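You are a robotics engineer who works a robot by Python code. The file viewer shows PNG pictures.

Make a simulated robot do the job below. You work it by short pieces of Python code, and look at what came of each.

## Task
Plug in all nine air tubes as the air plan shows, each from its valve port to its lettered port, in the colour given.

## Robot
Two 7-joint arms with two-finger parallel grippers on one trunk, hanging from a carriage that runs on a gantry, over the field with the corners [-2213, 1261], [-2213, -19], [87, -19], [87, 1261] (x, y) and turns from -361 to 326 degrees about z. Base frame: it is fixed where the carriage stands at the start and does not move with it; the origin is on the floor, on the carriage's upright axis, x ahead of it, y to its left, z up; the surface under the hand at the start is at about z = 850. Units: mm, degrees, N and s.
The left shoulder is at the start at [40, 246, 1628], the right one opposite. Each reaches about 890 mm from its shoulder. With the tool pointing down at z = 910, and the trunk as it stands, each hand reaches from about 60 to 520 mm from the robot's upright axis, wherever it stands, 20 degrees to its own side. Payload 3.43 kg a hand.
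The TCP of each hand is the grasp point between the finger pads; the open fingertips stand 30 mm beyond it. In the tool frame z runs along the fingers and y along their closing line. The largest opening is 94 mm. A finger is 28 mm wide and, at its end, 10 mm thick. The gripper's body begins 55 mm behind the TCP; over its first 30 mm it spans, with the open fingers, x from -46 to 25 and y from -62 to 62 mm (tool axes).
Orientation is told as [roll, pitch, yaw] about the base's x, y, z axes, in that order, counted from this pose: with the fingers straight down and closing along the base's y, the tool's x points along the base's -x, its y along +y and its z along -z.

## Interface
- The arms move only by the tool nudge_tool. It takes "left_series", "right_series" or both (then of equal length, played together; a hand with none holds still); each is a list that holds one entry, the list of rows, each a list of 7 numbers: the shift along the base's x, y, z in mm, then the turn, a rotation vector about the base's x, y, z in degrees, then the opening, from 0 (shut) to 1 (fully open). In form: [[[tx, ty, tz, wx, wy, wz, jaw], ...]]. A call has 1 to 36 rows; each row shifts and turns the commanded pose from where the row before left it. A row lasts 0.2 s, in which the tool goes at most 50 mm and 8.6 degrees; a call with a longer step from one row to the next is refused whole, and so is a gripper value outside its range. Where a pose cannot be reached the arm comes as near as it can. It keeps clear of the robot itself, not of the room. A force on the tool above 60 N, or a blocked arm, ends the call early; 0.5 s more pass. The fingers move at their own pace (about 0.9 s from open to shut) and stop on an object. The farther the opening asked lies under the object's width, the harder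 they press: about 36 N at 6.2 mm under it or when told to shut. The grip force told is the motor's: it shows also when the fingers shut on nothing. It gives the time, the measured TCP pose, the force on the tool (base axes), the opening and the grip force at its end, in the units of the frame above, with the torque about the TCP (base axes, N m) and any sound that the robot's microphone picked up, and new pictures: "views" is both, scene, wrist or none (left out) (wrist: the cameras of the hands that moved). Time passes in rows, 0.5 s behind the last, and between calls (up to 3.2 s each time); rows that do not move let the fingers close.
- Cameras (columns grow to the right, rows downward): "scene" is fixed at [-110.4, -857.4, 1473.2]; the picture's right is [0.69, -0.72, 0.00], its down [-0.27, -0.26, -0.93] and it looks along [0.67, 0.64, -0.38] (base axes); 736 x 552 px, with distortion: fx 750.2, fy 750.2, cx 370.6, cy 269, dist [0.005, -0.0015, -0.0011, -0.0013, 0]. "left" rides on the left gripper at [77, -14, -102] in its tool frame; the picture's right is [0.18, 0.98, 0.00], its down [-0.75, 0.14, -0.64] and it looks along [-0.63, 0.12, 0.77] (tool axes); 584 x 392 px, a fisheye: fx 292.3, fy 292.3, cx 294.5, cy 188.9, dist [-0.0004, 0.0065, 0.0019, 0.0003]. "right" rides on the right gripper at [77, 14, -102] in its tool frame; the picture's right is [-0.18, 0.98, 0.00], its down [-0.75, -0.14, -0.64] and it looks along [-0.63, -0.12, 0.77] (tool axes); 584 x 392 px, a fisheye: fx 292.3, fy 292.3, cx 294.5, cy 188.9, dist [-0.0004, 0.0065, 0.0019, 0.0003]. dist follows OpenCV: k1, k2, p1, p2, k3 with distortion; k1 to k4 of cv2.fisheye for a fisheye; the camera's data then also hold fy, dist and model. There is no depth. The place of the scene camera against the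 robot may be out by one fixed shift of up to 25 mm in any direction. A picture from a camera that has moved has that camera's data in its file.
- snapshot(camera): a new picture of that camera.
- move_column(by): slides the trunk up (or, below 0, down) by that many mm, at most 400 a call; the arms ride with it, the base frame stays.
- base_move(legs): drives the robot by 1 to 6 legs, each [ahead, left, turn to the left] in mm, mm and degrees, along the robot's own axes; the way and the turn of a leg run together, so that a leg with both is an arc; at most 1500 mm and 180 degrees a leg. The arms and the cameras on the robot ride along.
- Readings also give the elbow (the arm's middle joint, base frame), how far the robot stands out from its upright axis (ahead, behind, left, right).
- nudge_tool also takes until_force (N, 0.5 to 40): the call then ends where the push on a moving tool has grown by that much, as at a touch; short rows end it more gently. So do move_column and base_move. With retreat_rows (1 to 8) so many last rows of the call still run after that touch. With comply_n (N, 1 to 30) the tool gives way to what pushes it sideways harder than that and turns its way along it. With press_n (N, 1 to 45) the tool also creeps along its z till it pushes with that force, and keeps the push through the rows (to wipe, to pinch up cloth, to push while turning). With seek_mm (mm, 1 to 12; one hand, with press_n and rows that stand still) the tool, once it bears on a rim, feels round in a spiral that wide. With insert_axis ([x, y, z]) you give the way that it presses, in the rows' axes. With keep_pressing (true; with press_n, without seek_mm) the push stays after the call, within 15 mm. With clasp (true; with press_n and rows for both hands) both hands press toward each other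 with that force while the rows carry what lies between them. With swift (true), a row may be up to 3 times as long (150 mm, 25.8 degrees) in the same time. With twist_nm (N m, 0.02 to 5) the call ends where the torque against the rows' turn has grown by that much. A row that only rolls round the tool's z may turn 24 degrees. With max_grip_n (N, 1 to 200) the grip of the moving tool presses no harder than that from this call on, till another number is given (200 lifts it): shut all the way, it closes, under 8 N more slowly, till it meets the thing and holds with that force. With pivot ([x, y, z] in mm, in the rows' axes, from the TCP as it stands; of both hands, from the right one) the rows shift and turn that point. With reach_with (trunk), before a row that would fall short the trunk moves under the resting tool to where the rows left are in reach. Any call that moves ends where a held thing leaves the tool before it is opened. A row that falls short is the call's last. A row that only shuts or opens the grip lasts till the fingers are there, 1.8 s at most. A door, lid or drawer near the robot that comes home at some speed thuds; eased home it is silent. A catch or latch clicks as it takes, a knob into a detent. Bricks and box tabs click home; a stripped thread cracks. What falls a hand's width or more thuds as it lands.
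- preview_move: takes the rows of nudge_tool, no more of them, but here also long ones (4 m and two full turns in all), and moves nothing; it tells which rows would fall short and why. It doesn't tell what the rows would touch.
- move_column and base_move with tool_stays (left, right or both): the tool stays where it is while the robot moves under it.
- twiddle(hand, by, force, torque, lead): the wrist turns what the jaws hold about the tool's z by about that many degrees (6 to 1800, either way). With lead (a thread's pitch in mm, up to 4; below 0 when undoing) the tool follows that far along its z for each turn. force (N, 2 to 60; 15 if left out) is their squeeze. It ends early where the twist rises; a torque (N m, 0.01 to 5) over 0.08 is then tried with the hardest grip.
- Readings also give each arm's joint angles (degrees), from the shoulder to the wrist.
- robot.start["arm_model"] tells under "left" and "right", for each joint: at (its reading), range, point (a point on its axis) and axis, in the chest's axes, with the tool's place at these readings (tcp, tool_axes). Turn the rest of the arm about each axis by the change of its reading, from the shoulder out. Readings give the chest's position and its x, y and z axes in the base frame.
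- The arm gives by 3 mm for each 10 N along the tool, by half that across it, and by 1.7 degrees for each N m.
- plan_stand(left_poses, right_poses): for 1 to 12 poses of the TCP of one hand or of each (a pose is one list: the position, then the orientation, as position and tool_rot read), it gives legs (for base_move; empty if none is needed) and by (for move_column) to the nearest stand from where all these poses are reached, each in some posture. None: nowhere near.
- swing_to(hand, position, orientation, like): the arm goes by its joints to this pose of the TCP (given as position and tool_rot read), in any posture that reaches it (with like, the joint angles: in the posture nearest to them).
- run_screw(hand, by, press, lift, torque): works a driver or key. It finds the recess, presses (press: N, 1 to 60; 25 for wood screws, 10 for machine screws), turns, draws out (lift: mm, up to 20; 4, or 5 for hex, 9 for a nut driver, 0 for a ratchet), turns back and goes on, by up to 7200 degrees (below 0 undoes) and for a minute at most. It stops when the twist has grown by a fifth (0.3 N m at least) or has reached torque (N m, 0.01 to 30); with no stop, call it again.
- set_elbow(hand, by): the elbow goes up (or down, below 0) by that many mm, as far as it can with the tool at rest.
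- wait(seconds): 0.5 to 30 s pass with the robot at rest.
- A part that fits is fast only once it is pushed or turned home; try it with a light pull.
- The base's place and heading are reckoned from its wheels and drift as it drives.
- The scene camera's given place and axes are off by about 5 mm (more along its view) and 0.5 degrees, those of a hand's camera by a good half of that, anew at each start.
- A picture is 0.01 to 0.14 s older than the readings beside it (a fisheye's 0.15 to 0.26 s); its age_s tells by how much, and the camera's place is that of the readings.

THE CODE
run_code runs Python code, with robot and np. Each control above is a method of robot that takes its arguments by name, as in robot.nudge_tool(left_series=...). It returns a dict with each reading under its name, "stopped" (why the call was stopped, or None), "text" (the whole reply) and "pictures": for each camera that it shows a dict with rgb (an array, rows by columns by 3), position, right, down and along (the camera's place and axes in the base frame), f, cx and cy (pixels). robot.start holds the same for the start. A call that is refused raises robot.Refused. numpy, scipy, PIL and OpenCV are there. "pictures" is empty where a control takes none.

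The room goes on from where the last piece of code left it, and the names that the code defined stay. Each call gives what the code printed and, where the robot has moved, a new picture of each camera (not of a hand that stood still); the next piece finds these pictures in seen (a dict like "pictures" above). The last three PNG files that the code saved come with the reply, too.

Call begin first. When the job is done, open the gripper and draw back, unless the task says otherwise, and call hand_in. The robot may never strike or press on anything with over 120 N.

Request:
begin()

```text
The code runs in /workdir/runs/start0.
time_s: 0.0
left_position: [519.2, 293.2, 1125.8]
left_tool_rot: [0.0, 0.0, -0.1]
left_contact_force: [0.2, 0.0, -0.3]
left_wrist_torque: [0.01, 0.01, -0.01]
left_grip_width: 94.1
left_finger_force: 0.1
left_joint angles: [15.1, 1.6, 4.8, 80.6, 2.7, -95.9, -7.7]
left_elbow: [160.4, 257.0, 1308.2]
right_position: [489.8, -149.4, 1189.2]
right_tool_rot: [-0.2, 0.0, 0.0]
right_contact_force: [-0.4, 0.3, -0.6]
right_wrist_torque: [-0.03, 0.0, 0.02]
right_grip_width: 93.9
right_finger_force: 0.1
right_joint angles: [12.3, -3.8, -9.6, 93.9, -5.8, -106.7, 15.8]
right_elbow: [142.5, -220.3, 1305.2]
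trunk travel left (down, up): [-781.0, 0.0]
robot x, y, heading: [-3.5, 0.9, 0.1]
stands out: [565.0, 94.0, 356.0, 307.0]
chest position: [0.8, -1.0, 1627.0]
chest axes: [[1.0, 0.0, 0.0], [0.0, 1.0, 0.0], [0.0, 0.0, 1.0]]
at 0 s; pictures: scene, right, left
```

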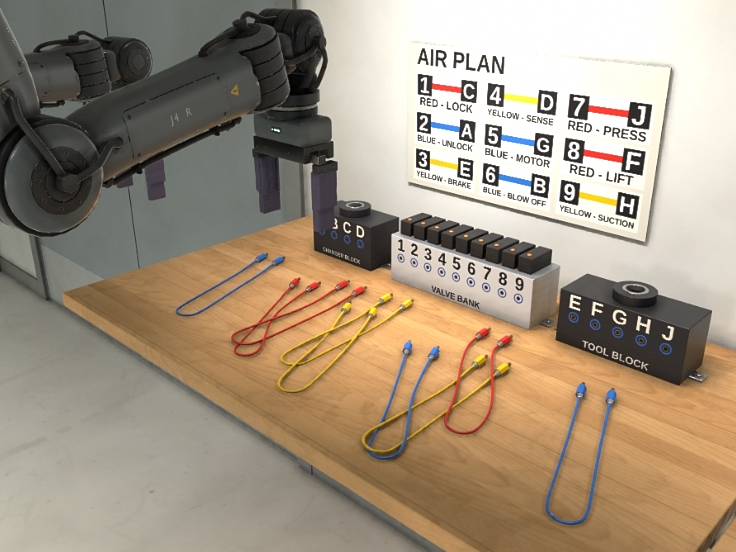

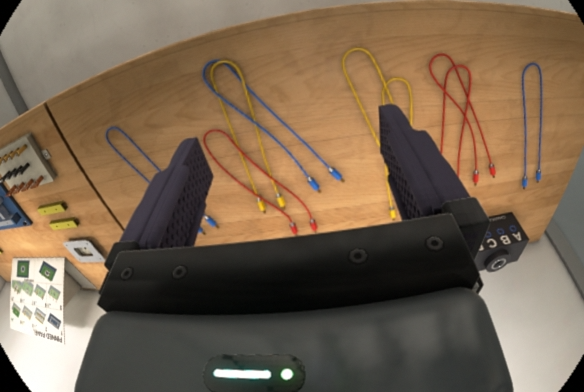

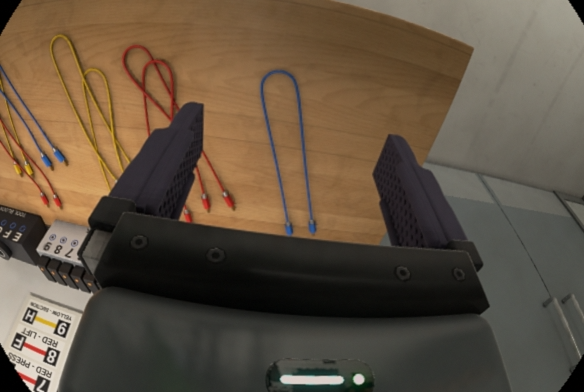

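```python
import numpy as np, cv2, os
from PIL import Image
print(robot.start.keys())
for k,v in robot.start.items():
    if k not in('pictures','text'): print(k,v)
for c,p in robot.start['pictures'].items():
    print(c,{k:(v if k!='rgb' else v.shape) for k,v in p.items()})
p=robot.start['pictures']['scene']['rgb']
Image.fromarray(p).resize((1472,1104),Image.LANCZOS).save('s.png')
Image.fromarray(p[30:400,300:736]).resize((436*3,370*3),Image.LANCZOS).save('s2.png')
print([m for m in dir(robot) if not m.startswith('_')])
```

```text
dict_keys(['stopped', 'text', 'time_s', 'left_position', 'left_tool_rot', 'left_contact_force', 'left_wrist_torque', 'left_grip_width', 'left_finger_force', 'left_joint angles', 'left_elbow', 'right_position', 'right_tool_rot', 'right_contact_force', 'right_wrist_torque', 'right_grip_width', 'right_finger_force', 'right_joint angles', 'right_elbow', 'trunk travel left (down, up)', 'robot x, y, heading', 'stands out', 'chest position', 'chest axes', 'pictures', 'arm_model'])
stopped None
time_s 0.0
left_position [519.2, 293.2, 1125.8]
left_tool_rot [0.0, 0.0, -0.1]
left_contact_force [0.2, 0.0, -0.3]
left_wrist_torque [0.01, 0.01, -0.01]
left_grip_width 94.1
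left_finger_force 0.1
left_joint angles [15.1, 1.6, 4.8, 80.6, 2.7, -95.9, -7.7]
left_elbow [160.4, 257.0, 1308.2]
right_position [489.8, -149.4, 1189.2]
right_tool_rot [-0.2, 0.0, 0.0]
right_contact_force [-0.4, 0.3, -0.6]
right_wrist_torque [-0.03, 0.0, 0.02]
right_grip_width 93.9
right_finger_force 0.1
right_joint angles [12.3, -3.8, -9.6, 93.9, -5.8, -106.7, 15.8]
right_elbow [142.5, -220.3, 1305.2]
trunk travel left (down, up) [-781.0, 0.0]
robot x, y, heading [-3.5, 0.9, 0.1]
stands out [565.0, 94.0, 356.0, 307.0]
chest position [0.8, -1.0, 1627.0]
chest axes [[1.0, 0.0, 0.0], [0.0, 1.0, 0.0], [0.0, 0.0, 1.0]]
arm_model {'left': {'at': [15.15, 1.58, 4.78, 80.62, 2.71, -95.85, -7.72], 'range': [[-66.0, 170.0], [-23.0, 147.0], [-147.0, 147.0], [2.0, 144.0], [-84.0, 84.0], [-115.0, 115.0], [-172.0, 172.0]], 'point': [[40.0, 173.2, 0.0], [40.0, 246.2, 0.0], [66.6, 249.0, -98.1], [158.6, 258.2, -318.7], [442.2, 283.1, -320.9], [519.3, 293.6, -313.0], [519.3, 293.6, -368.0]], 'axis': [[0.0, -1.0, 0.0], [0.9652, 0.0, 0.2613], [-0.2612, -0.0277, 0.9649], [0.0876, -0.9961, -0.0048], [-0.1011, -0.0137, 0.9948], [0.1344, -0.9909, 0.0], [-0.0001, 0.0, 1.0]], 'slides': [False, False, False, False, False, False, False], 'tcp': [519.3, 293.6, -503.0], 'tool_axes': [[-1.0, 0.0, -0.0001], [0.0, 1.0, 0.0], [0.0001, 0.0, -1.0]]}, 'right': {'at': [12.27, -3.84, -9.63, 93.9, -5.79, -106.73, 15.76], 'range': [[-66.0, 170.0], [-23.0, 147.0], [-147.0, 147.0], [2.0, 144.0], [-84.0, 84.0], [-115.0, 115.0], [-172.0, 172.0]], 'point': [[40.0, -173.2, 0.0], [40.0, -246.2, 0.0], [61.5, -239.4, -99.1], [141.9, -218.3, -323.4], [417.8, -170.0, -272.3], [489.9, -149.7, -249.8], [489.9, -149.7, -304.8]], 'axis': [[0.0, -1.0, 0.0], [-0.9772, 0.0, -0.2125], [0.212, 0.067, -0.975], [0.1774, -0.9837, -0.029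], [0.2769, 0.0782, -0.9577], [0.2717, -0.9624, 0.0], [-0.0001, 0.0, -1.0]], 'slides': [False, False, False, False, False, False, False], 'tcp': [489.9, -149.7, -439.8], 'tool_axes': [[-1.0, -0.0001, 0.0001], [-0.0001, 1.0, 0.0], [-0.0001, 0.0, -1.0]]}}
scene {'position': array([-110.4, -857.4, 1473.2]), 'right': array([ 0.6928, -0.7211,  0.    ]), 'down': array([-0.2727, -0.262 , -0.9258]), 'along': array([ 0.6676,  0.6414, -0.3781]), 'f': 750.2, 'cx': 370.6, 'cy': 269.0, 'fy': 750.2, 'dist': array([ 0.005 , -0.0015, -0.0011, -0.0013,  0.    ]), 'model': 'radial', 'age_s': 0.026, 'rgb': (552, 736, 3)}
right {'position': array([ 411.8, -133.8, 1289.8]), 'right': array([ 0.1829,  0.9831, -0.001 ]), 'down': array([ 0.7536, -0.1397,  0.6424]), 'along': array([ 0.6314, -0.1183, -0.7664]), 'f': 292.3, 'cx': 294.5, 'cy': 188.9, 'fy': 292.3, 'dist': array([-0.0004,  0.0065,  0.0019,  0.0003]), 'model': 'fisheye', 'age_s': 0.199, 'rgb': (392, 584, 3)}
left {'position': array([ 441. ,  277.6, 1226.2]), 'right': array([-1.848e-01,  9.828e-01,  2.000e-04]), 'down': array([0.7533, 0.1415, 0.6423]), 'along': array([ 0.6312,  0.1188, -0.7665]), 'f': 292.3, 'cx': 294.5, 'cy': 188.9, 'fy': 292.3, 'dist': array([-0.0004,  0.0065,  0.0019,  0.0003]), 'model': 'fisheye', 'age_s': 0.202, 'rgb': (392, 584, 3)}
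['Refused', 'start']
at 0 s; pictures: s.png, s2.png
```

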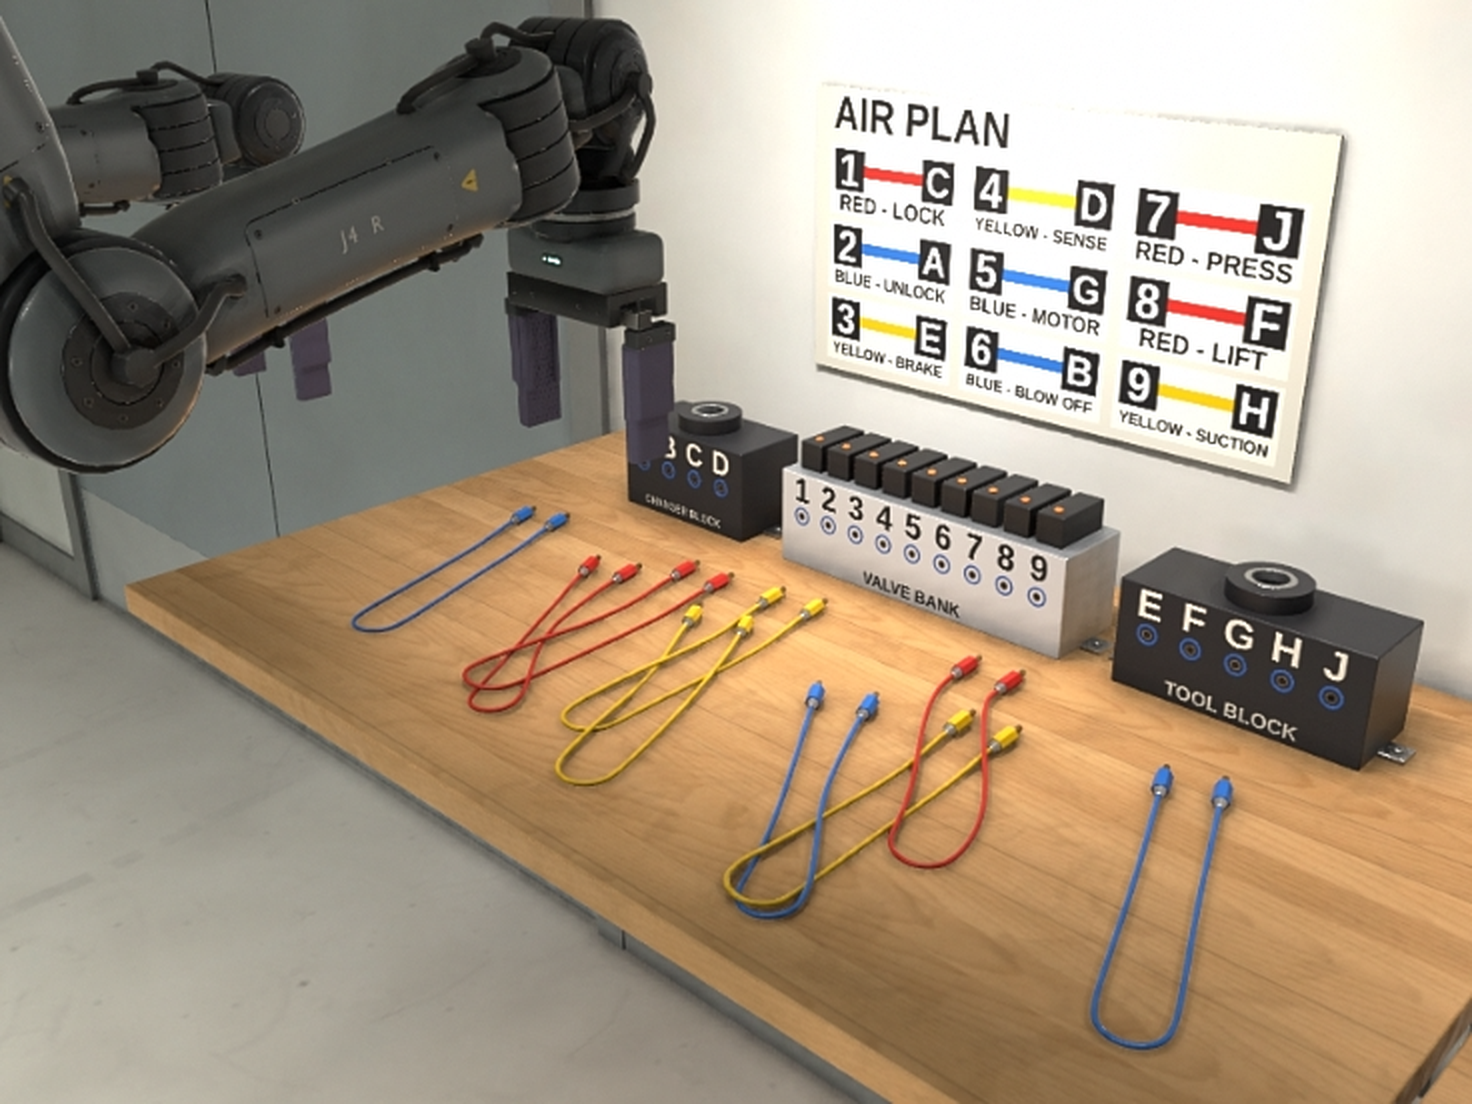

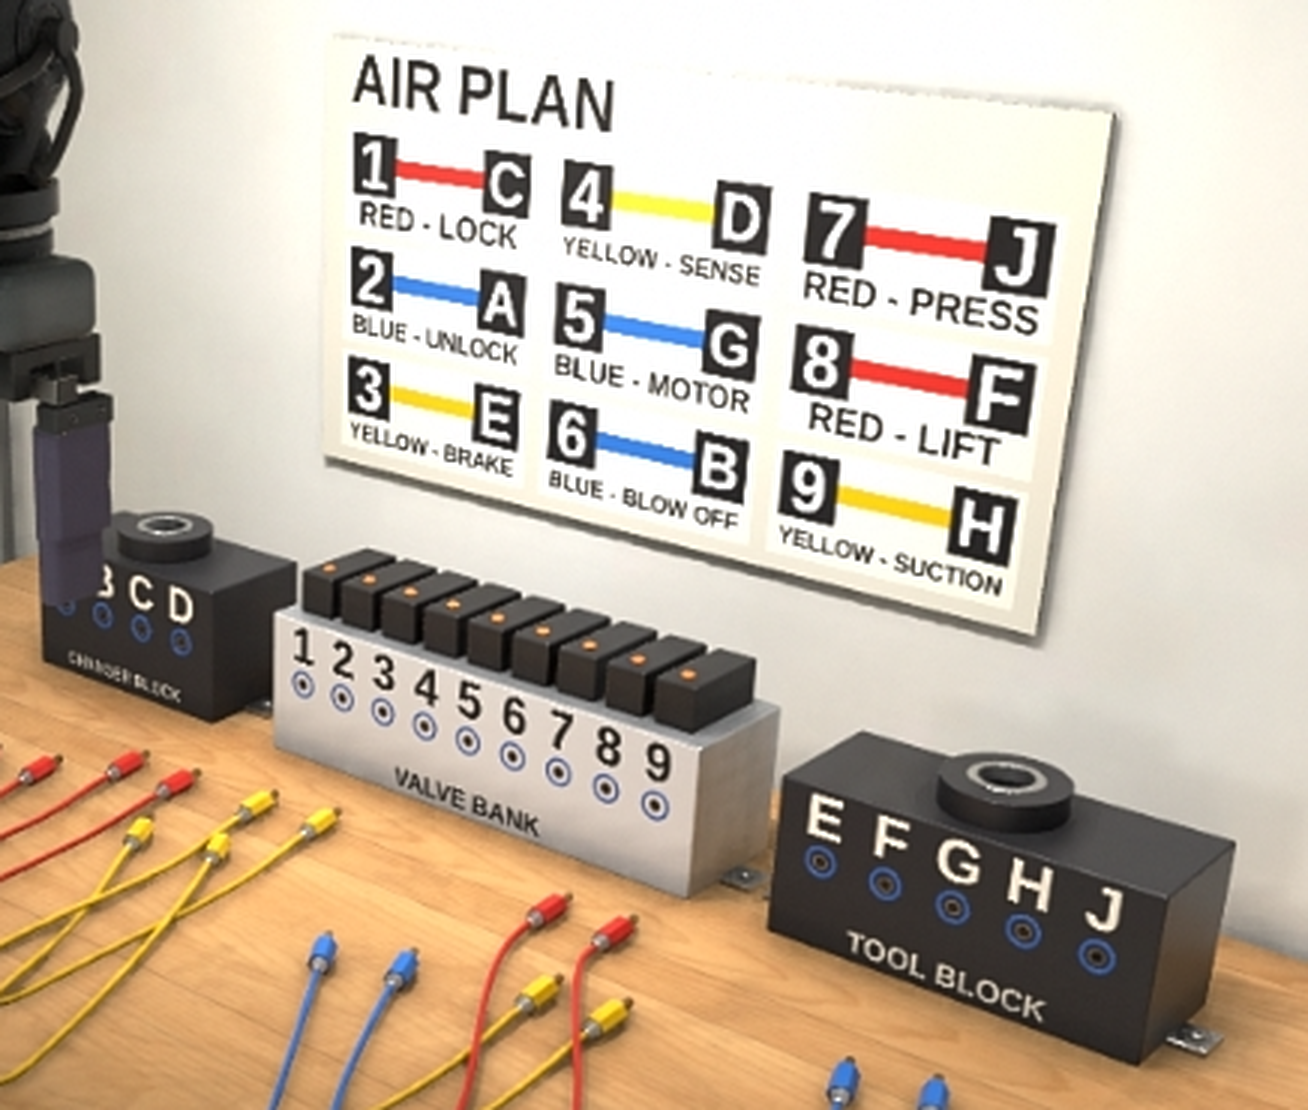

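```python
from scipy.spatial.transform import Rotation as Rot
def camR(p): return np.array([p['right'],p['down'],p['along']])
def Kof(p): return np.array([[p['f'],0,p['cx']],[0,p.get('fy',p['f']),p['cy']],[0,0,1.]])
def ray(p,uv):
    uv=np.array(uv,float).reshape(-1,1,2)
    if p['model']=='fisheye':
        xy=cv2.fisheye.undistortPoints(uv,Kof(p),np.array(p['dist'],float)).reshape(-1,2)
    else:
        xy=cv2.undistortPoints(uv,Kof(p),np.array(p['dist'],float)).reshape(-1,2)
    d=np.c_[xy,np.ones(len(xy))]@camR(p)
    return d/np.linalg.norm(d,axis=1,keepdims=True)
def proj(p,X):
    X=np.array(X,float).reshape(-1,3)
    c=(X-p['position'])@camR(p).T
    if p['model']=='fisheye':
        r=np.hypot(c[:,0],c[:,1]); th=np.arctan2(r,c[:,2]); k=p['dist']
        td=th*(1+k[0]*th**2+k[1]*th**4+k[2]*th**6+k[3]*th**8)
        s=td/np.maximum(r,1e-9)
        return np.c_[p['f']*s*c[:,0]+p['cx'],p['fy']*s*c[:,1]+p['cy']]
    uv,_=cv2.projectPoints(c.reshape(-1,1,3),np.zeros(3),np.zeros(3),Kof(p),np.array(p['dist'],float))
    return uv.reshape(-1,2)
def onplane(p,uv,axis=2,val=850):
    d=ray(p,uv); t=(val-p['position'][axis])/d[:,axis]
    return p['position']+d*t[:,None]
def ortho(p,x0,x1,y0,y1,z=850,s=1.0):
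    # top view: up=+x, left=+y
    xs=np.arange(x1,x0,-1/s); ys=np.arange(y1,y0,-1/s)
    X,Y=np.meshgrid(xs,ys,indexing='ij')
    uv=proj(p,np.c_[X.ravel(),Y.ravel(),np.full(X.size,z)]).reshape(*X.shape,2).astype(np.float32)
    return cv2.remap(p['rgb'],uv[...,0],uv[...,1],cv2.INTER_CUBIC)
def grid(im,x0,x1,y0,y1,s,step=100):
    im=im.copy()
    for x in np.arange(np.ceil(x0/step)*step,x1,step):
        r=int(round((x1-x)*s)); cv2.line(im,(0,r),(12,r),(255,255,255),1); cv2.putText(im,str(int(x)),(14,r+4),0,0.4,(255,255,255),1)
        for y in np.arange(np.ceil(y0/step)*step,y1,step):
            c=int(round((y1-y)*s)); cv2.drawMarker(im,(c,r),(0,0,0),cv2.MARKER_CROSS,5,1)
    for y in np.arange(np.ceil(y0/step)*step,y1,step):
        c=int(round((y1-y)*s)); cv2.line(im,(c,0),(c,12),(255,255,255),1); cv2.putText(im,str(int(y)),(c-12,24),0,0.4,(255,255,255),1)
    return im
S0=robot.start['pictures']['scene']
Image.fromarray(grid(ortho(S0,200,900,-650,550,850,1.2),200,900,-650,550,1.2)).save('o1.png')
Image.fromarray(grid(ortho(robot.start['pictures']['right'],200,900,-650,550,850,1.2),200,900,-650,550,1.2)).save('o2.png')
Image.fromarray(grid(ortho(robot.start['pictures']['left'],200,900,-650,550,850,1.2),200,900,-650,550,1.2)).save('o3.png')
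print(onplane(S0,np.array([[630,501],[741,541],[783,558],[1059,657],[1113,680],[1360,770]])/2))
```

```text
[[ 982.3944911   372.71445671  850.        ]
 [ 983.55905397  193.92973664  850.        ]
 [ 980.18867604  128.71661957  850.        ]
 [ 983.62067197 -211.9490012   850.        ]
 [ 978.02216332 -271.80643196  850.        ]
 [ 978.6893222  -495.22707738  850.        ]]
at 0 s; pictures: o1.png, o2.png, o3.png
```

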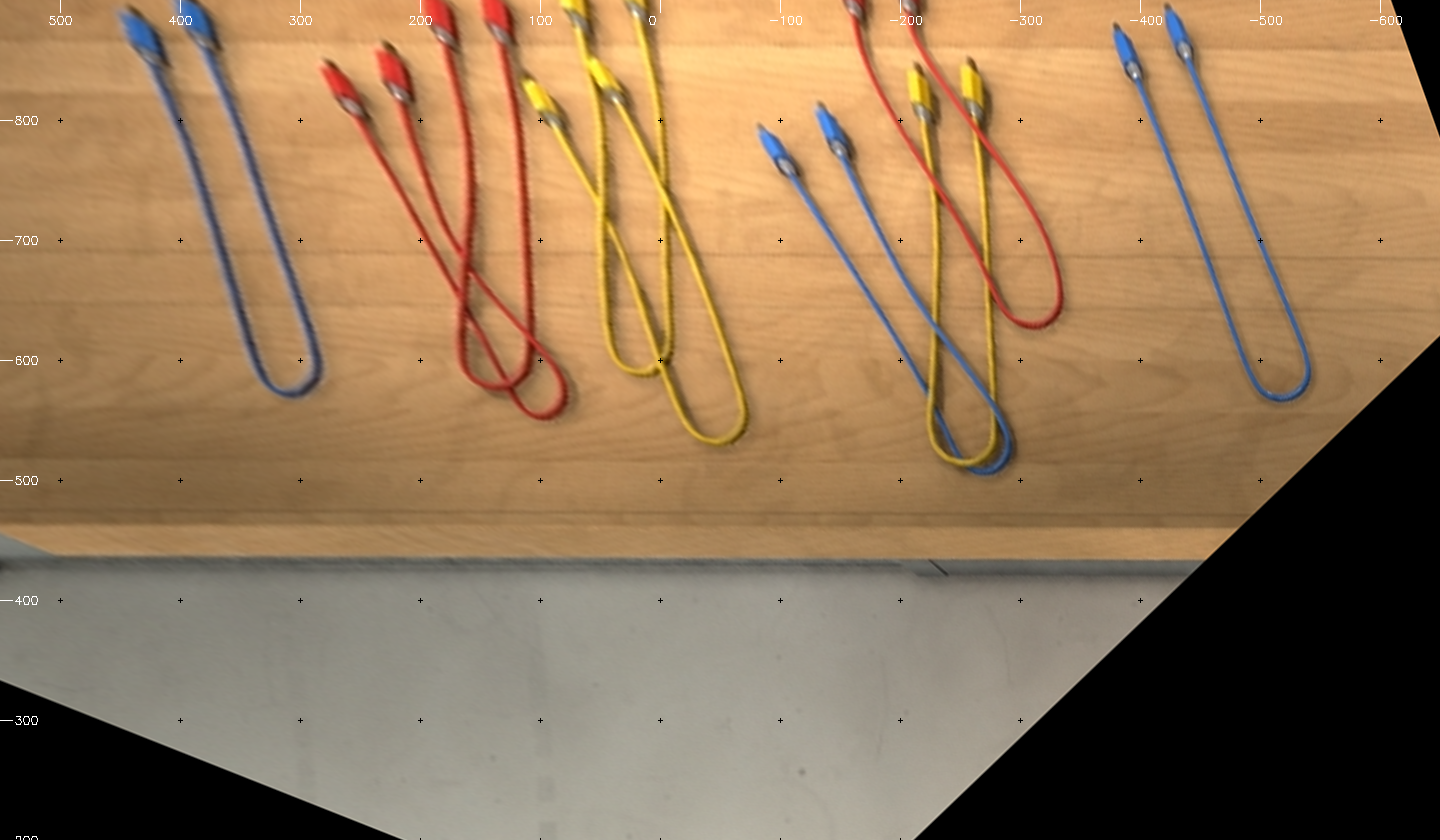

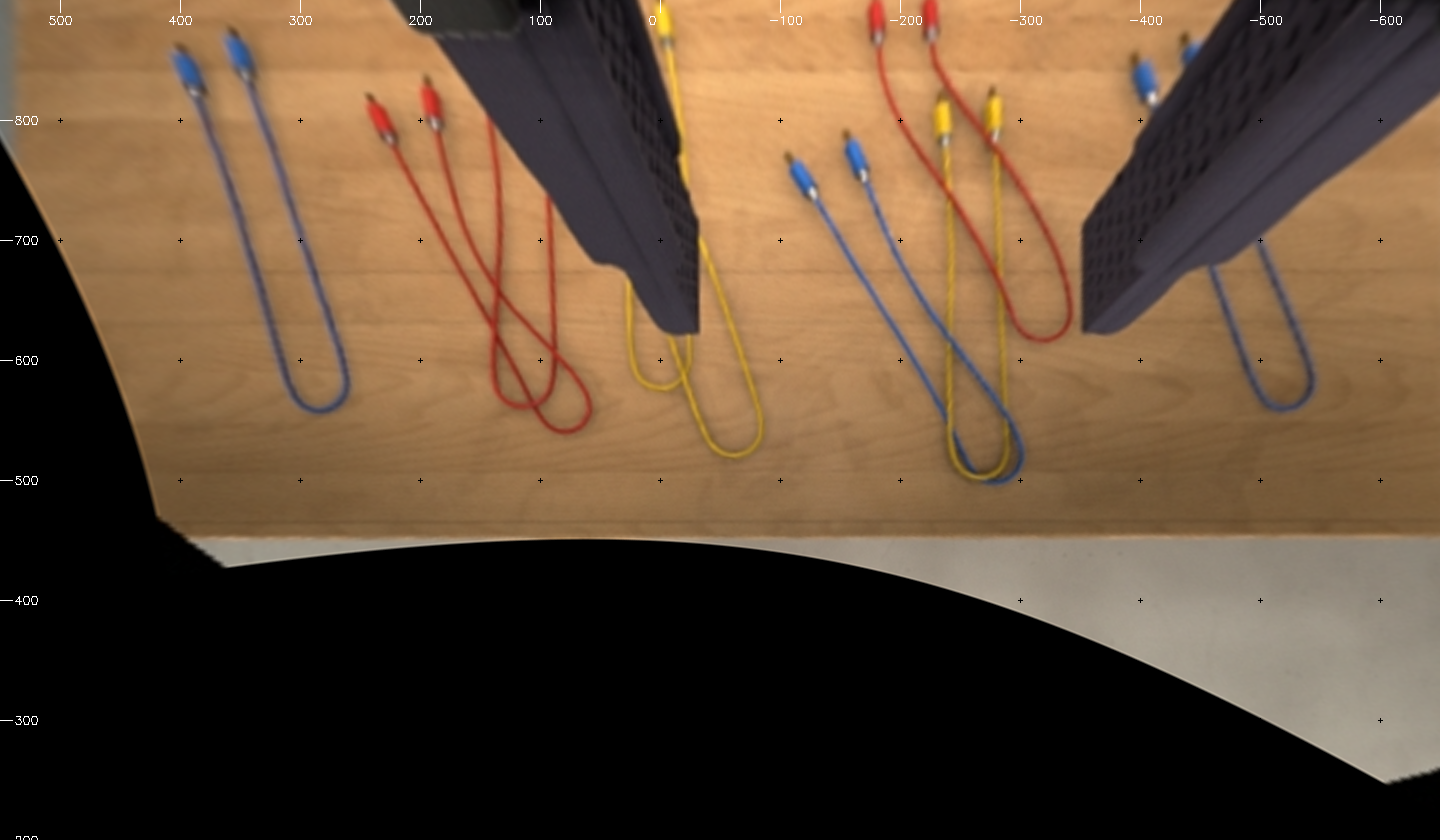

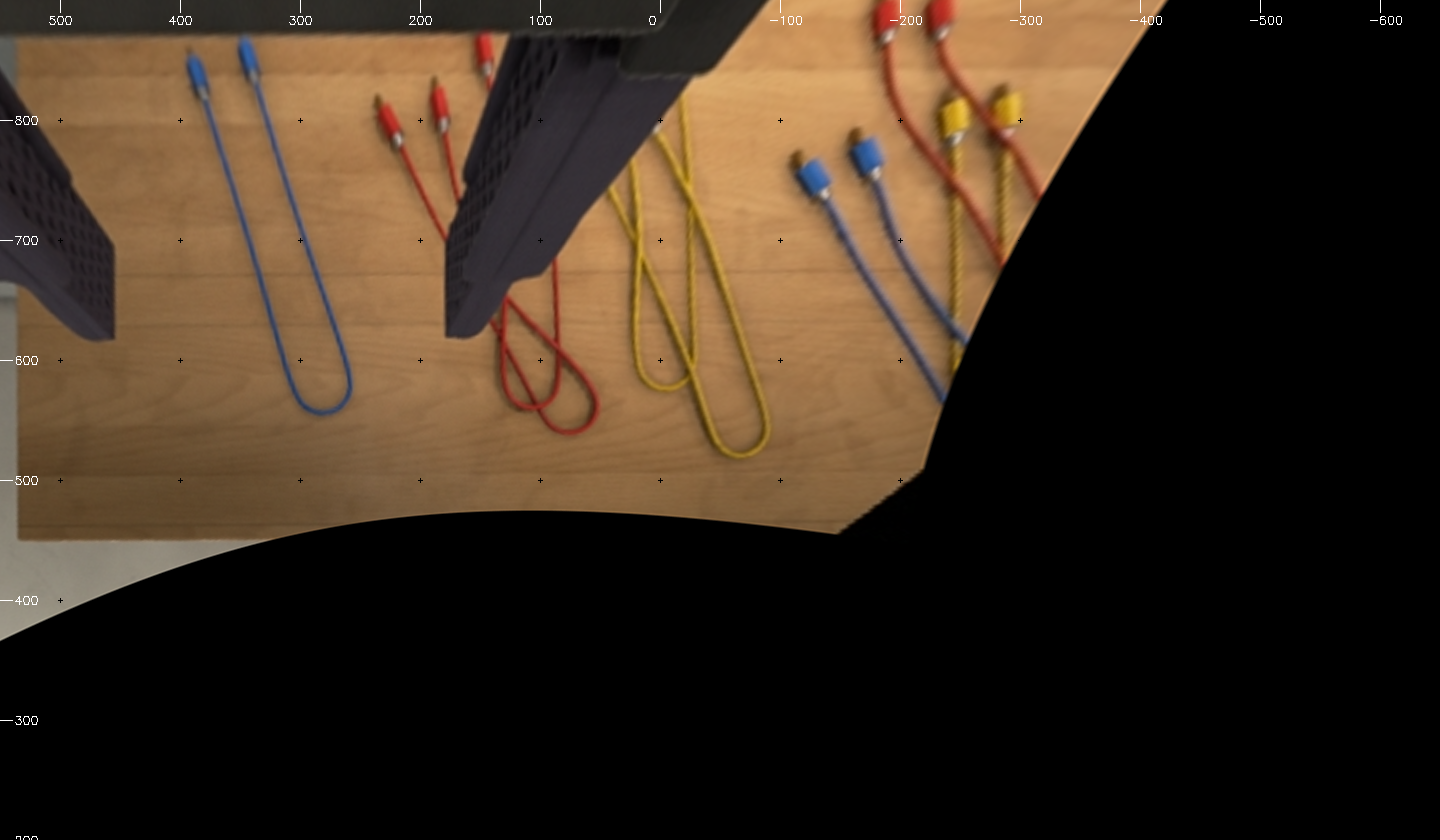

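```python
from scipy.optimize import least_squares
AM=robot.start['arm_model']
R0=np.diag([-1.,1,-1])
def Rm(rpy): return Rot.from_euler('xyz',rpy,degrees=True).as_matrix()@R0
def rpy_of(R): return Rot.from_matrix(R@R0.T).as_euler('xyz',degrees=True)
def rod(a,t):
    K=np.array([[0,-a[2],a[1]],[a[2],0,-a[0]],[-a[1],a[0],0]]); return np.eye(3)+np.sin(t)*K+(1-np.cos(t))*K@K
def fk(h,q,all=False):
    m=AM[h]; R=np.eye(3); t=np.zeros(3); pts=[]
    for i in range(7):
        a=np.array(m['axis'][i]); a=a/np.linalg.norm(a); p=np.array(m['point'][i])
        pts.append(R@p+t)
        Ri=rod(a,np.radians(q[i]-m['at'][i]))
        t=R@(p-Ri@p)+t; R=R@Ri
    P=R@np.array(m['tcp'])+t; Rt=R@np.array(m['tool_axes']).T
    return (P,Rt,np.array(pts)) if all else (P,Rt)
def ik(h,stand,P,R,q0=None,w=0.02):
    x,y,th,z=stand; Rz=rod([0,0,1],np.radians(th))
    Pc=Rz.T@(np.array(P)-[x,y,z]); Rc=Rz.T@R
    rg=np.array(AM[h]['range']); lo=rg[:,0]+3; hi=rg[:,1]-3
    if q0 is None: q0=np.array([55,15,0,50,0,-60,0.])
    def f(q):
        p,r=fk(h,q); return np.r_[p-Pc,Rot.from_matrix(r@Rc.T).as_rotvec()*200,w*(q-q0)]
    s=least_squares(f,np.clip(q0,lo+1,hi-1),bounds=(lo,hi))
    return s.x,np.linalg.norm(s.fun[:6])
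for th in (0,20,30,45):
  for tilt in (0,15,25,35):
    for z in (1200,1300):
      out=[]
      for y in (-490,-300,-200,0,100):
        q,e=ik('right',(87,-19,th,z),[935-22*np.sin(np.radians(tilt)),y,945],Rm([0,-tilt,0]))
        out.append((round(e),int(q[3])))
      print(th,tilt,z,out)
```

```text
0 0 1200 [(102, 10), (80, 10), (81, 10), (111, 10), (142, 13)]
0 0 1300 [(115, 10), (92, 10), (93, 10), (123, 10), (153, 13)]
0 15 1200 [(66, 10), (41, 10), (43, 10), (75, 10), (109, 16)]
0 15 1300 [(80, 10), (55, 10), (57, 10), (90, 10), (122, 14)]
0 25 1200 [(43, 10), (17, 10), (18, 10), (53, 10), (88, 17)]
0 25 1300 [(59, 10), (32, 10), (34, 10), (69, 10), (103, 15)]
0 35 1200 [(22, 10), (0, 27), (0, 25), (33, 10), (70, 17)]
0 35 1300 [(40, 10), (11, 10), (13, 10), (51, 10), (87, 14)]
20 0 1200 [(50, 10), (21, 10), (20, 10), (47, 10), (74, 10)]
20 0 1300 [(62, 10), (33, 10), (32, 10), (58, 10), (86, 10)]
20 15 1200 [(14, 10), (0, 40), (0, 41), (9, 10), (39, 10)]
20 15 1300 [(27, 10), (0, 26), (0, 28), (23, 10), (52, 10)]
20 25 1200 [(0, 30), (0, 56), (0, 57), (0, 35), (17, 10)]
20 25 1300 [(5, 10), (0, 47), (0, 48), (0, 11), (32, 10)]
20 35 1200 [(0, 47), (0, 67), (0, 68), (0, 50), (0, 19)]
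20 35 1300 [(0, 32), (0, 58), (0, 59), (0, 38), (15, 10)]
30 0 1200 [(32, 10), (0, 22), (0, 28), (16, 10), (42, 10)]
30 0 1300 [(44, 10), (9, 10), (5, 10), (28, 10), (54, 10)]
30 15 1200 [(0, 23), (0, 56), (0, 59), (0, 42), (7, 10)]
30 15 1300 [(9, 10), (0, 48), (0, 51), (0, 30), (20, 10)]
30 25 1200 [(0, 46), (0, 68), (0, 70), (0, 57), (0, 36)]
30 25 1300 [(0, 32), (0, 61), (0, 63), (0, 48), (0, 16)]
30 35 1200 [(0, 57), (0, 77), (0, 79), (0, 67), (0, 50)]
30 35 1300 [(0, 46), (0, 69), (0, 72), (0, 58), (0, 37)]
45 0 1200 [(17, 10), (0, 49), (0, 54), (0, 45), (0, 17)]
45 0 1300 [(29, 10), (0, 39), (0, 46), (0, 34), (10, 10)]
45 15 1200 [(0, 40), (0, 69), (0, 74), (0, 66), (0, 53)]
45 15 1300 [(0, 25), (0, 62), (0, 67), (0, 59), (0, 44)]
45 25 1200 [(0, 54), (0, 79), (0, 83), (0, 76), (0, 65)]
45 25 1300 [(0, 44), (0, 72), (0, 77), (0, 69), (0, 56)]
45 35 1200 [(0, 64), (0, 87), (0, 91), (0, 84), (0, 73)]
45 35 1300 [(0, 54), (0, 79), (0, 84), (0, 77), (0, 64)]
at 0 s; pictures: none, as the robot has not moved
```

```python
ST=dict(robot.start)
def upd(r):
    global ST
    for k,v in r.items():
        if k not in('pictures',): ST[k]=v
    return r
def pose(h): return np.array(ST[h+'_position'],float),Rm(ST[h+'_tool_rot'])
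JAW={'left':1.0,'right':1.0}
def mkrows(P0,Ra,P1,Rb,jaw,step=30,astep=6,n=None):
    d=np.array(P1,float)-P0; w=np.degrees(Rot.from_matrix(Rb@Ra.T).as_rotvec())
    if n is None: n=int(max(1,np.ceil(np.linalg.norm(d)/step),np.ceil(np.linalg.norm(w)/astep)))
    return [[*(d/n),*(w/n),jaw] for _ in range(n)]
def fl(rows): return [[[float(x) for x in r] for r in rows]]
def show(h,r=None):
    r=r or ST
    print(h,'t',r['time_s'],'P',r[h+'_position'],'rot',r[h+'_tool_rot'],'F',r[h+'_contact_force'],'T',r[h+'_wrist_torque'],'w',r[h+'_grip_width'],r[h+'_finger_force'],'stop:',r['stopped'])
def nudge(h,rows,**kw):
    r=upd(robot.nudge_tool(**{h+'_series':fl(rows)},**kw)); JAW[h]=rows[-1][6]
    return r
def goto(h,P=None,rpy=None,jaw=None,step=30,astep=6,verbose=True,**kw):
    P0,Ra=pose(h)
    Rb=Ra if rpy is None else (np.array(rpy) if np.ndim(rpy)==2 else Rm(rpy))
    rows=mkrows(P0,Ra,P0 if P is None else P,Rb,JAW[h] if jaw is None else jaw,step,astep)
    for i in range(0,len(rows),36):
        r=nudge(h,rows[i:i+36],**kw)
        if r['stopped']: break
    if verbose: show(h)
    return r
r=goto('left',[540,293,1130],[0,-35,0])
r=goto('right',[540,-200,1130],[0,-35,0])
r=upd(robot.move_column(by=-300,tool_stays='both')); print(r['text'])
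```

```text
left t 1.7 P [539.8, 293.5, 1129.7] rot [-0.4, -34.9, 0.1] F [0.4, 0.0, 0.1] T [0.01, 0.0, -0.01] w 94.1 0.0 stop: None
right t 3.4 P [540.1, -199.7, 1129.1] rot [0.0, -35.1, -0.1] F [0.1, 0.3, 0.1] T [-0.01, 0.02, 0.02] w 93.9 0.0 stop: None
time_s: 7.5
left_position: [539.6, 293.3, 1130.1]
left_tool_rot: [-0.1, -34.9, 0.0]
left_contact_force: [0.5, 1.3, -0.4]
left_wrist_torque: [0.03, 0.01, 0.05]
left_grip_width: 94.1
left_finger_force: 0.0
left_joint angles: [12.2, -4.7, 10.5, 118.6, -1.6, -95.4, -9.8]
left_elbow: [142.5, 223.6, 1080.1]
left hand out of reach, approached as far as the arm can: row 1
right_position: [540.5, -200.3, 1129.0]
right_tool_rot: [0.0, -35.1, 0.0]
right_contact_force: [0.1, 0.0, 0.1]
right_wrist_torque: [0.01, 0.06, 0.03]
right_grip_width: 93.9
right_finger_force: 0.0
right_joint angles: [11.7, 1.9, -6.5, 118.6, -8.9, -95.2, 15.6]
right_elbow: [136.9, -255.8, 1078.6]
trunk travel left (down, up): [-556.0, 225.0]
robot x, y, heading: [-3.5, 0.9, 0.1]
stands out: [569.0, 94.0, 356.0, 308.0]
chest position: [0.1, 0.4, 1403.5]
chest axes: [[1.0, 0.0, 0.0], [0.0, 1.0, 0.0], [0.0, 0.0, 1.0]]
at 7 s; pictures: scene, right, left
```

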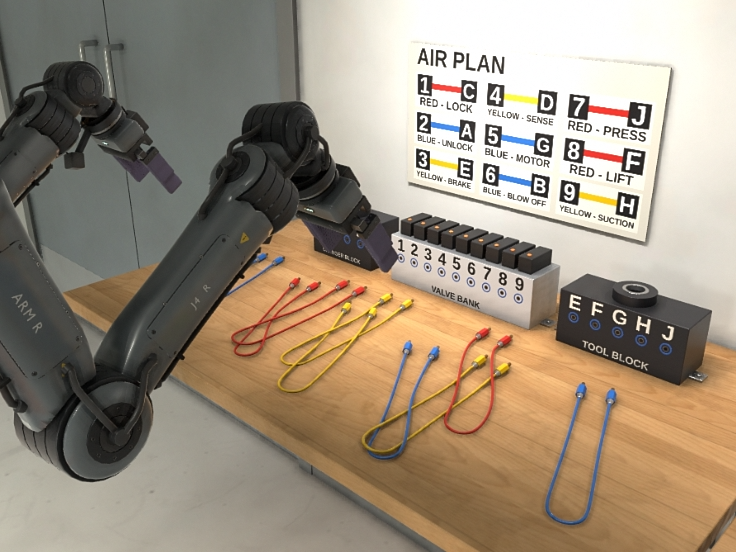

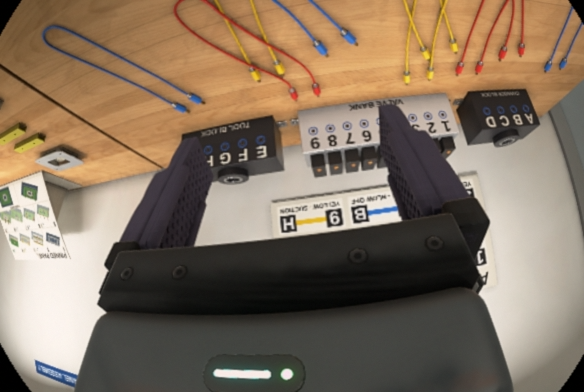

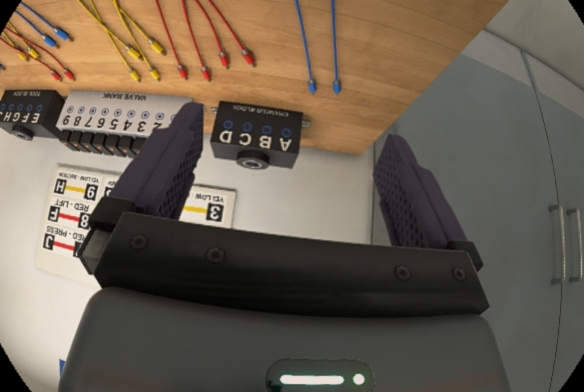

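```python
def up(p,box=None,k=3,rot=False,name='u.png'):
    im=p['rgb'] if isinstance(p,dict) else p
    if box: im=im[box[1]:box[3],box[0]:box[2]]
    im=cv2.resize(im,None,fx=k,fy=k,interpolation=cv2.INTER_CUBIC)
    if rot: im=im[::-1,::-1]
    Image.fromarray(np.ascontiguousarray(im)).save(name)
P0,Ra=pose('left')
rows=mkrows(P0,Ra,[560,60,1100],Rm([0,-35,-70]),1.0)
print(robot.preview_move(left_series=fl(rows))['text'])
```

```text
every row is in reach
at 7 s; pictures: scene
```

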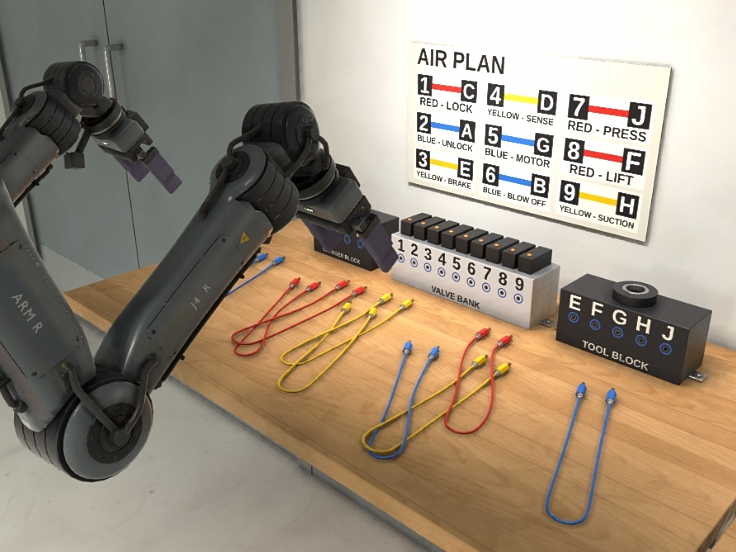

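```python
r=goto('left',[560,-20,1150],[0,-45,-75])
r=goto('right',[600,-200,1110],[0,-20,0],jaw=0.16)
robot.wait(seconds=1)
def snap(c):
    r=robot.snapshot(camera=c); return r['pictures'][c]
pl=snap('left'); 
def toolview(p,h,y,x0=-70,x1=120,z0=-170,z1=45,s=4):
    P,R=pose(h)
    xs=np.arange(x0,x1,1/s); zs=np.arange(z0,z1,1/s)
    Z,X=np.meshgrid(zs,xs,indexing='ij')
    W=P+np.c_[X.ravel(),np.full(X.size,y),Z.ravel()]@R.T
    uv=proj(p,W).reshape(*X.shape,2).astype(np.float32)
    im=cv2.remap(p['rgb'],uv[...,0],uv[...,1],cv2.INTER_CUBIC)
    for x in range(x0,x1,10):
        for z in range(z0,z1,10):
            cv2.circle(im,(int((x-x0)*s),int((z-z0)*s)),3 if x==0 and z==0 else 1,(255,0,0) if x==0 or z==0 else (0,255,0),-1)
    return im
Image.fromarray(toolview(pl,'right',15)).save('t.png')
up(pl,k=2,rot=True)
```

```text
left t 11.1 P [552.8, 88.6, 1143.4] rot [-1.8, -41.8, -48.0] F [-0.5, -0.5, 0.4] T [-0.01, 0.01, 0.01] w 94.1 0.0 stop: None
right t 12.6 P [600.1, -200.5, 1110.6] rot [0.2, -20.1, 0.1] F [-0.2, -0.8, 0.1] T [-0.05, 0.01, 0.01] w 14.6 0.0 stop: None
at 14 s; pictures: scene, right, left, t.png, u.png
```

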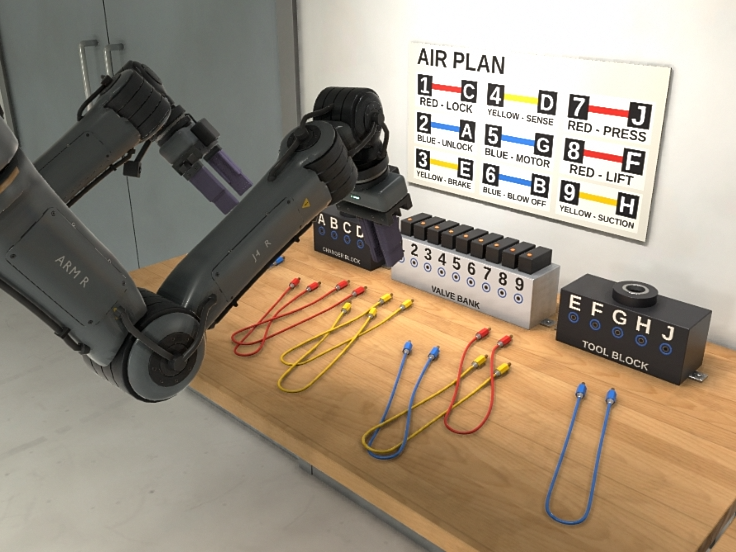

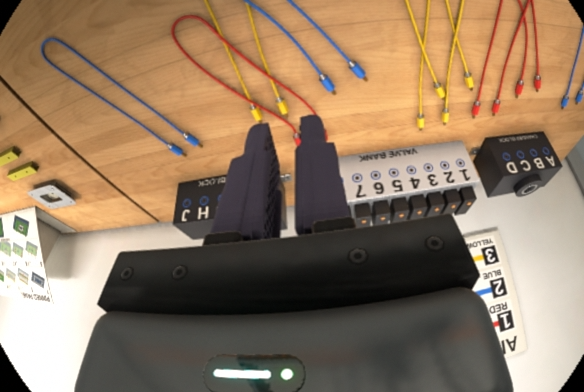

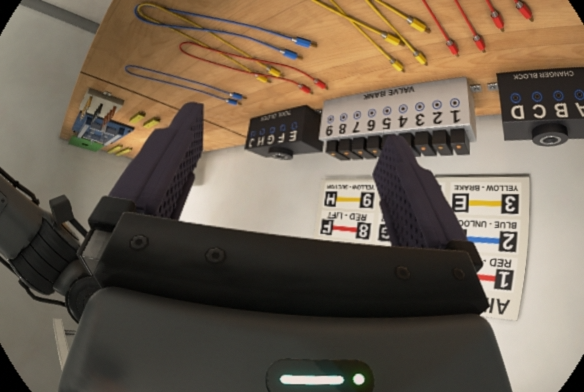

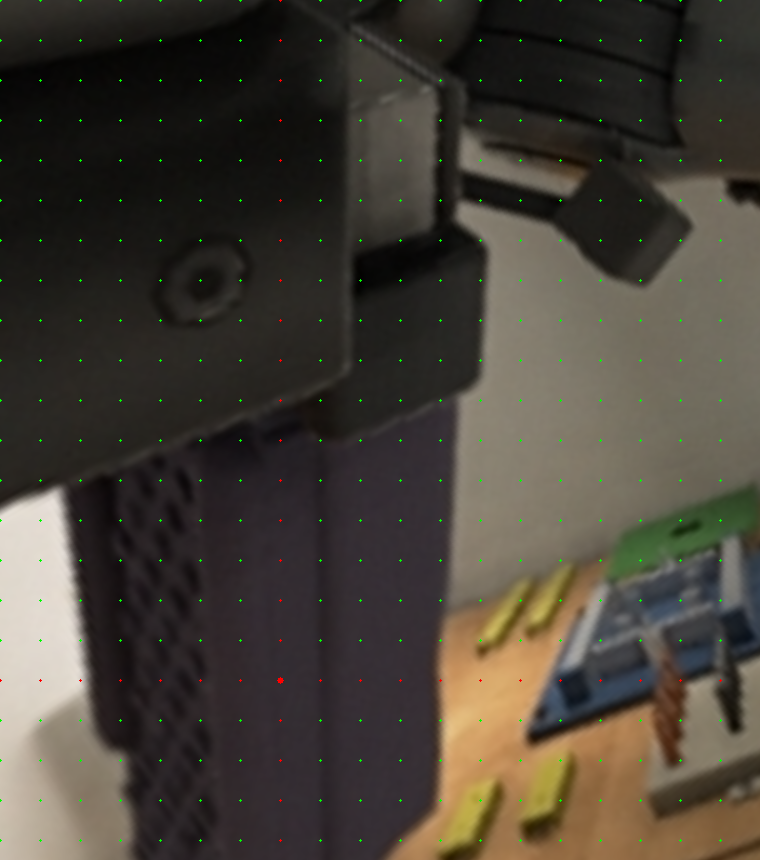

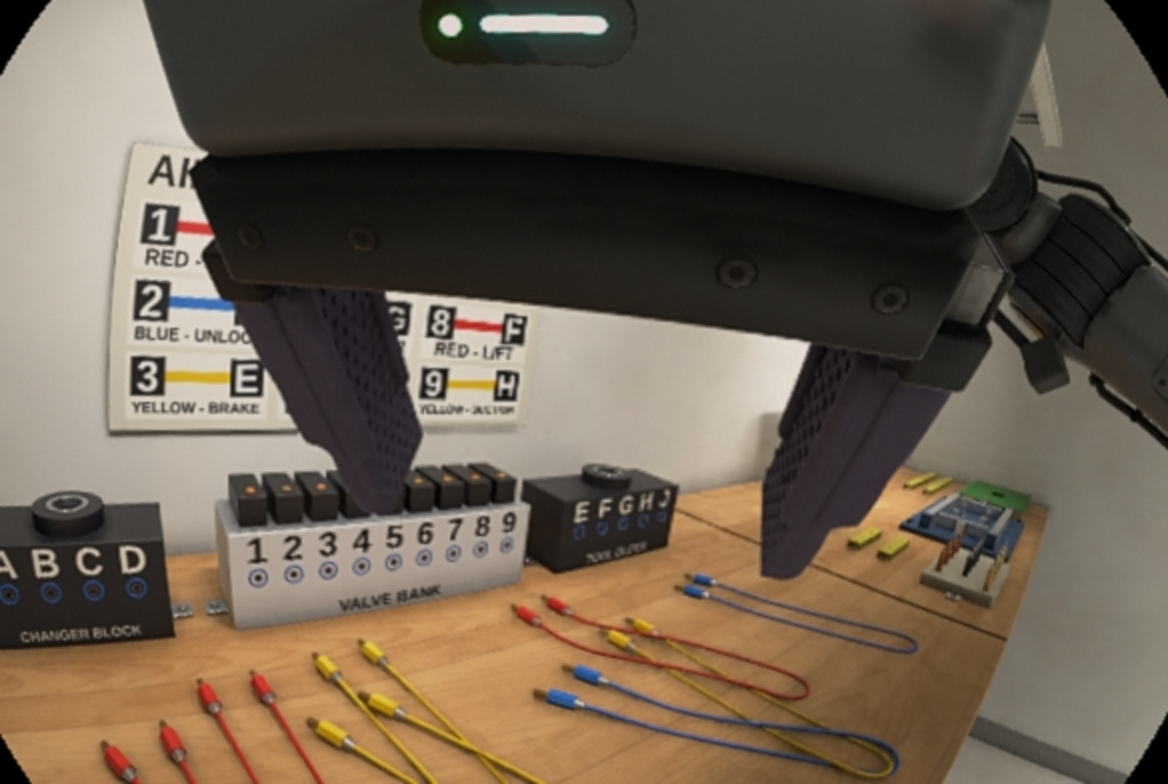

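```python
def extra(r):
    return [l for l in r['text'].split('\n') if not any(l.startswith(k) for k in ('time_s','left_','right_','trunk travel','robot x','stands out','chest '))]
def show(h,r=None):
    r=r or ST
    print(h,'t',r['time_s'],'P',r[h+'_position'],'rot',r[h+'_tool_rot'],'F',r[h+'_contact_force'],'T',r[h+'_wrist_torque'],'w',r[h+'_grip_width'],r[h+'_finger_force'],'stop:',r['stopped'],extra(r))
r=nudge('left',[[0,0,0,0,0,0,1.0]]); show('left')
r=goto('right',[720,-130,1100],[0,-20,0],jaw=0.16)
pl=snap('left'); 
Image.fromarray(toolview(pl,'right',15)).save('t.png')
up(pl,k=2,rot=True)
```

```text
left t 13.9 P [553.0, 88.7, 1143.4] rot [-1.9, -41.7, -47.9] F [1.1, -0.8, -0.6] T [0.0, -0.03, -0.02] w 94.1 0.1 stop: None ["left joints allow a turn about the tool's z of: [0.0, -30.0]"]
right t 15.4 P [719.5, -129.8, 1099.8] rot [0.0, -19.6, -0.2] F [0.6, 0.8, -0.7] T [0.03, -0.02, -0.02] w 14.6 0.0 stop: None ["right joints allow a turn about the tool's z of: [230.0, -330.0]"]
at 15 s; pictures: scene, right, t.png, u.png
```

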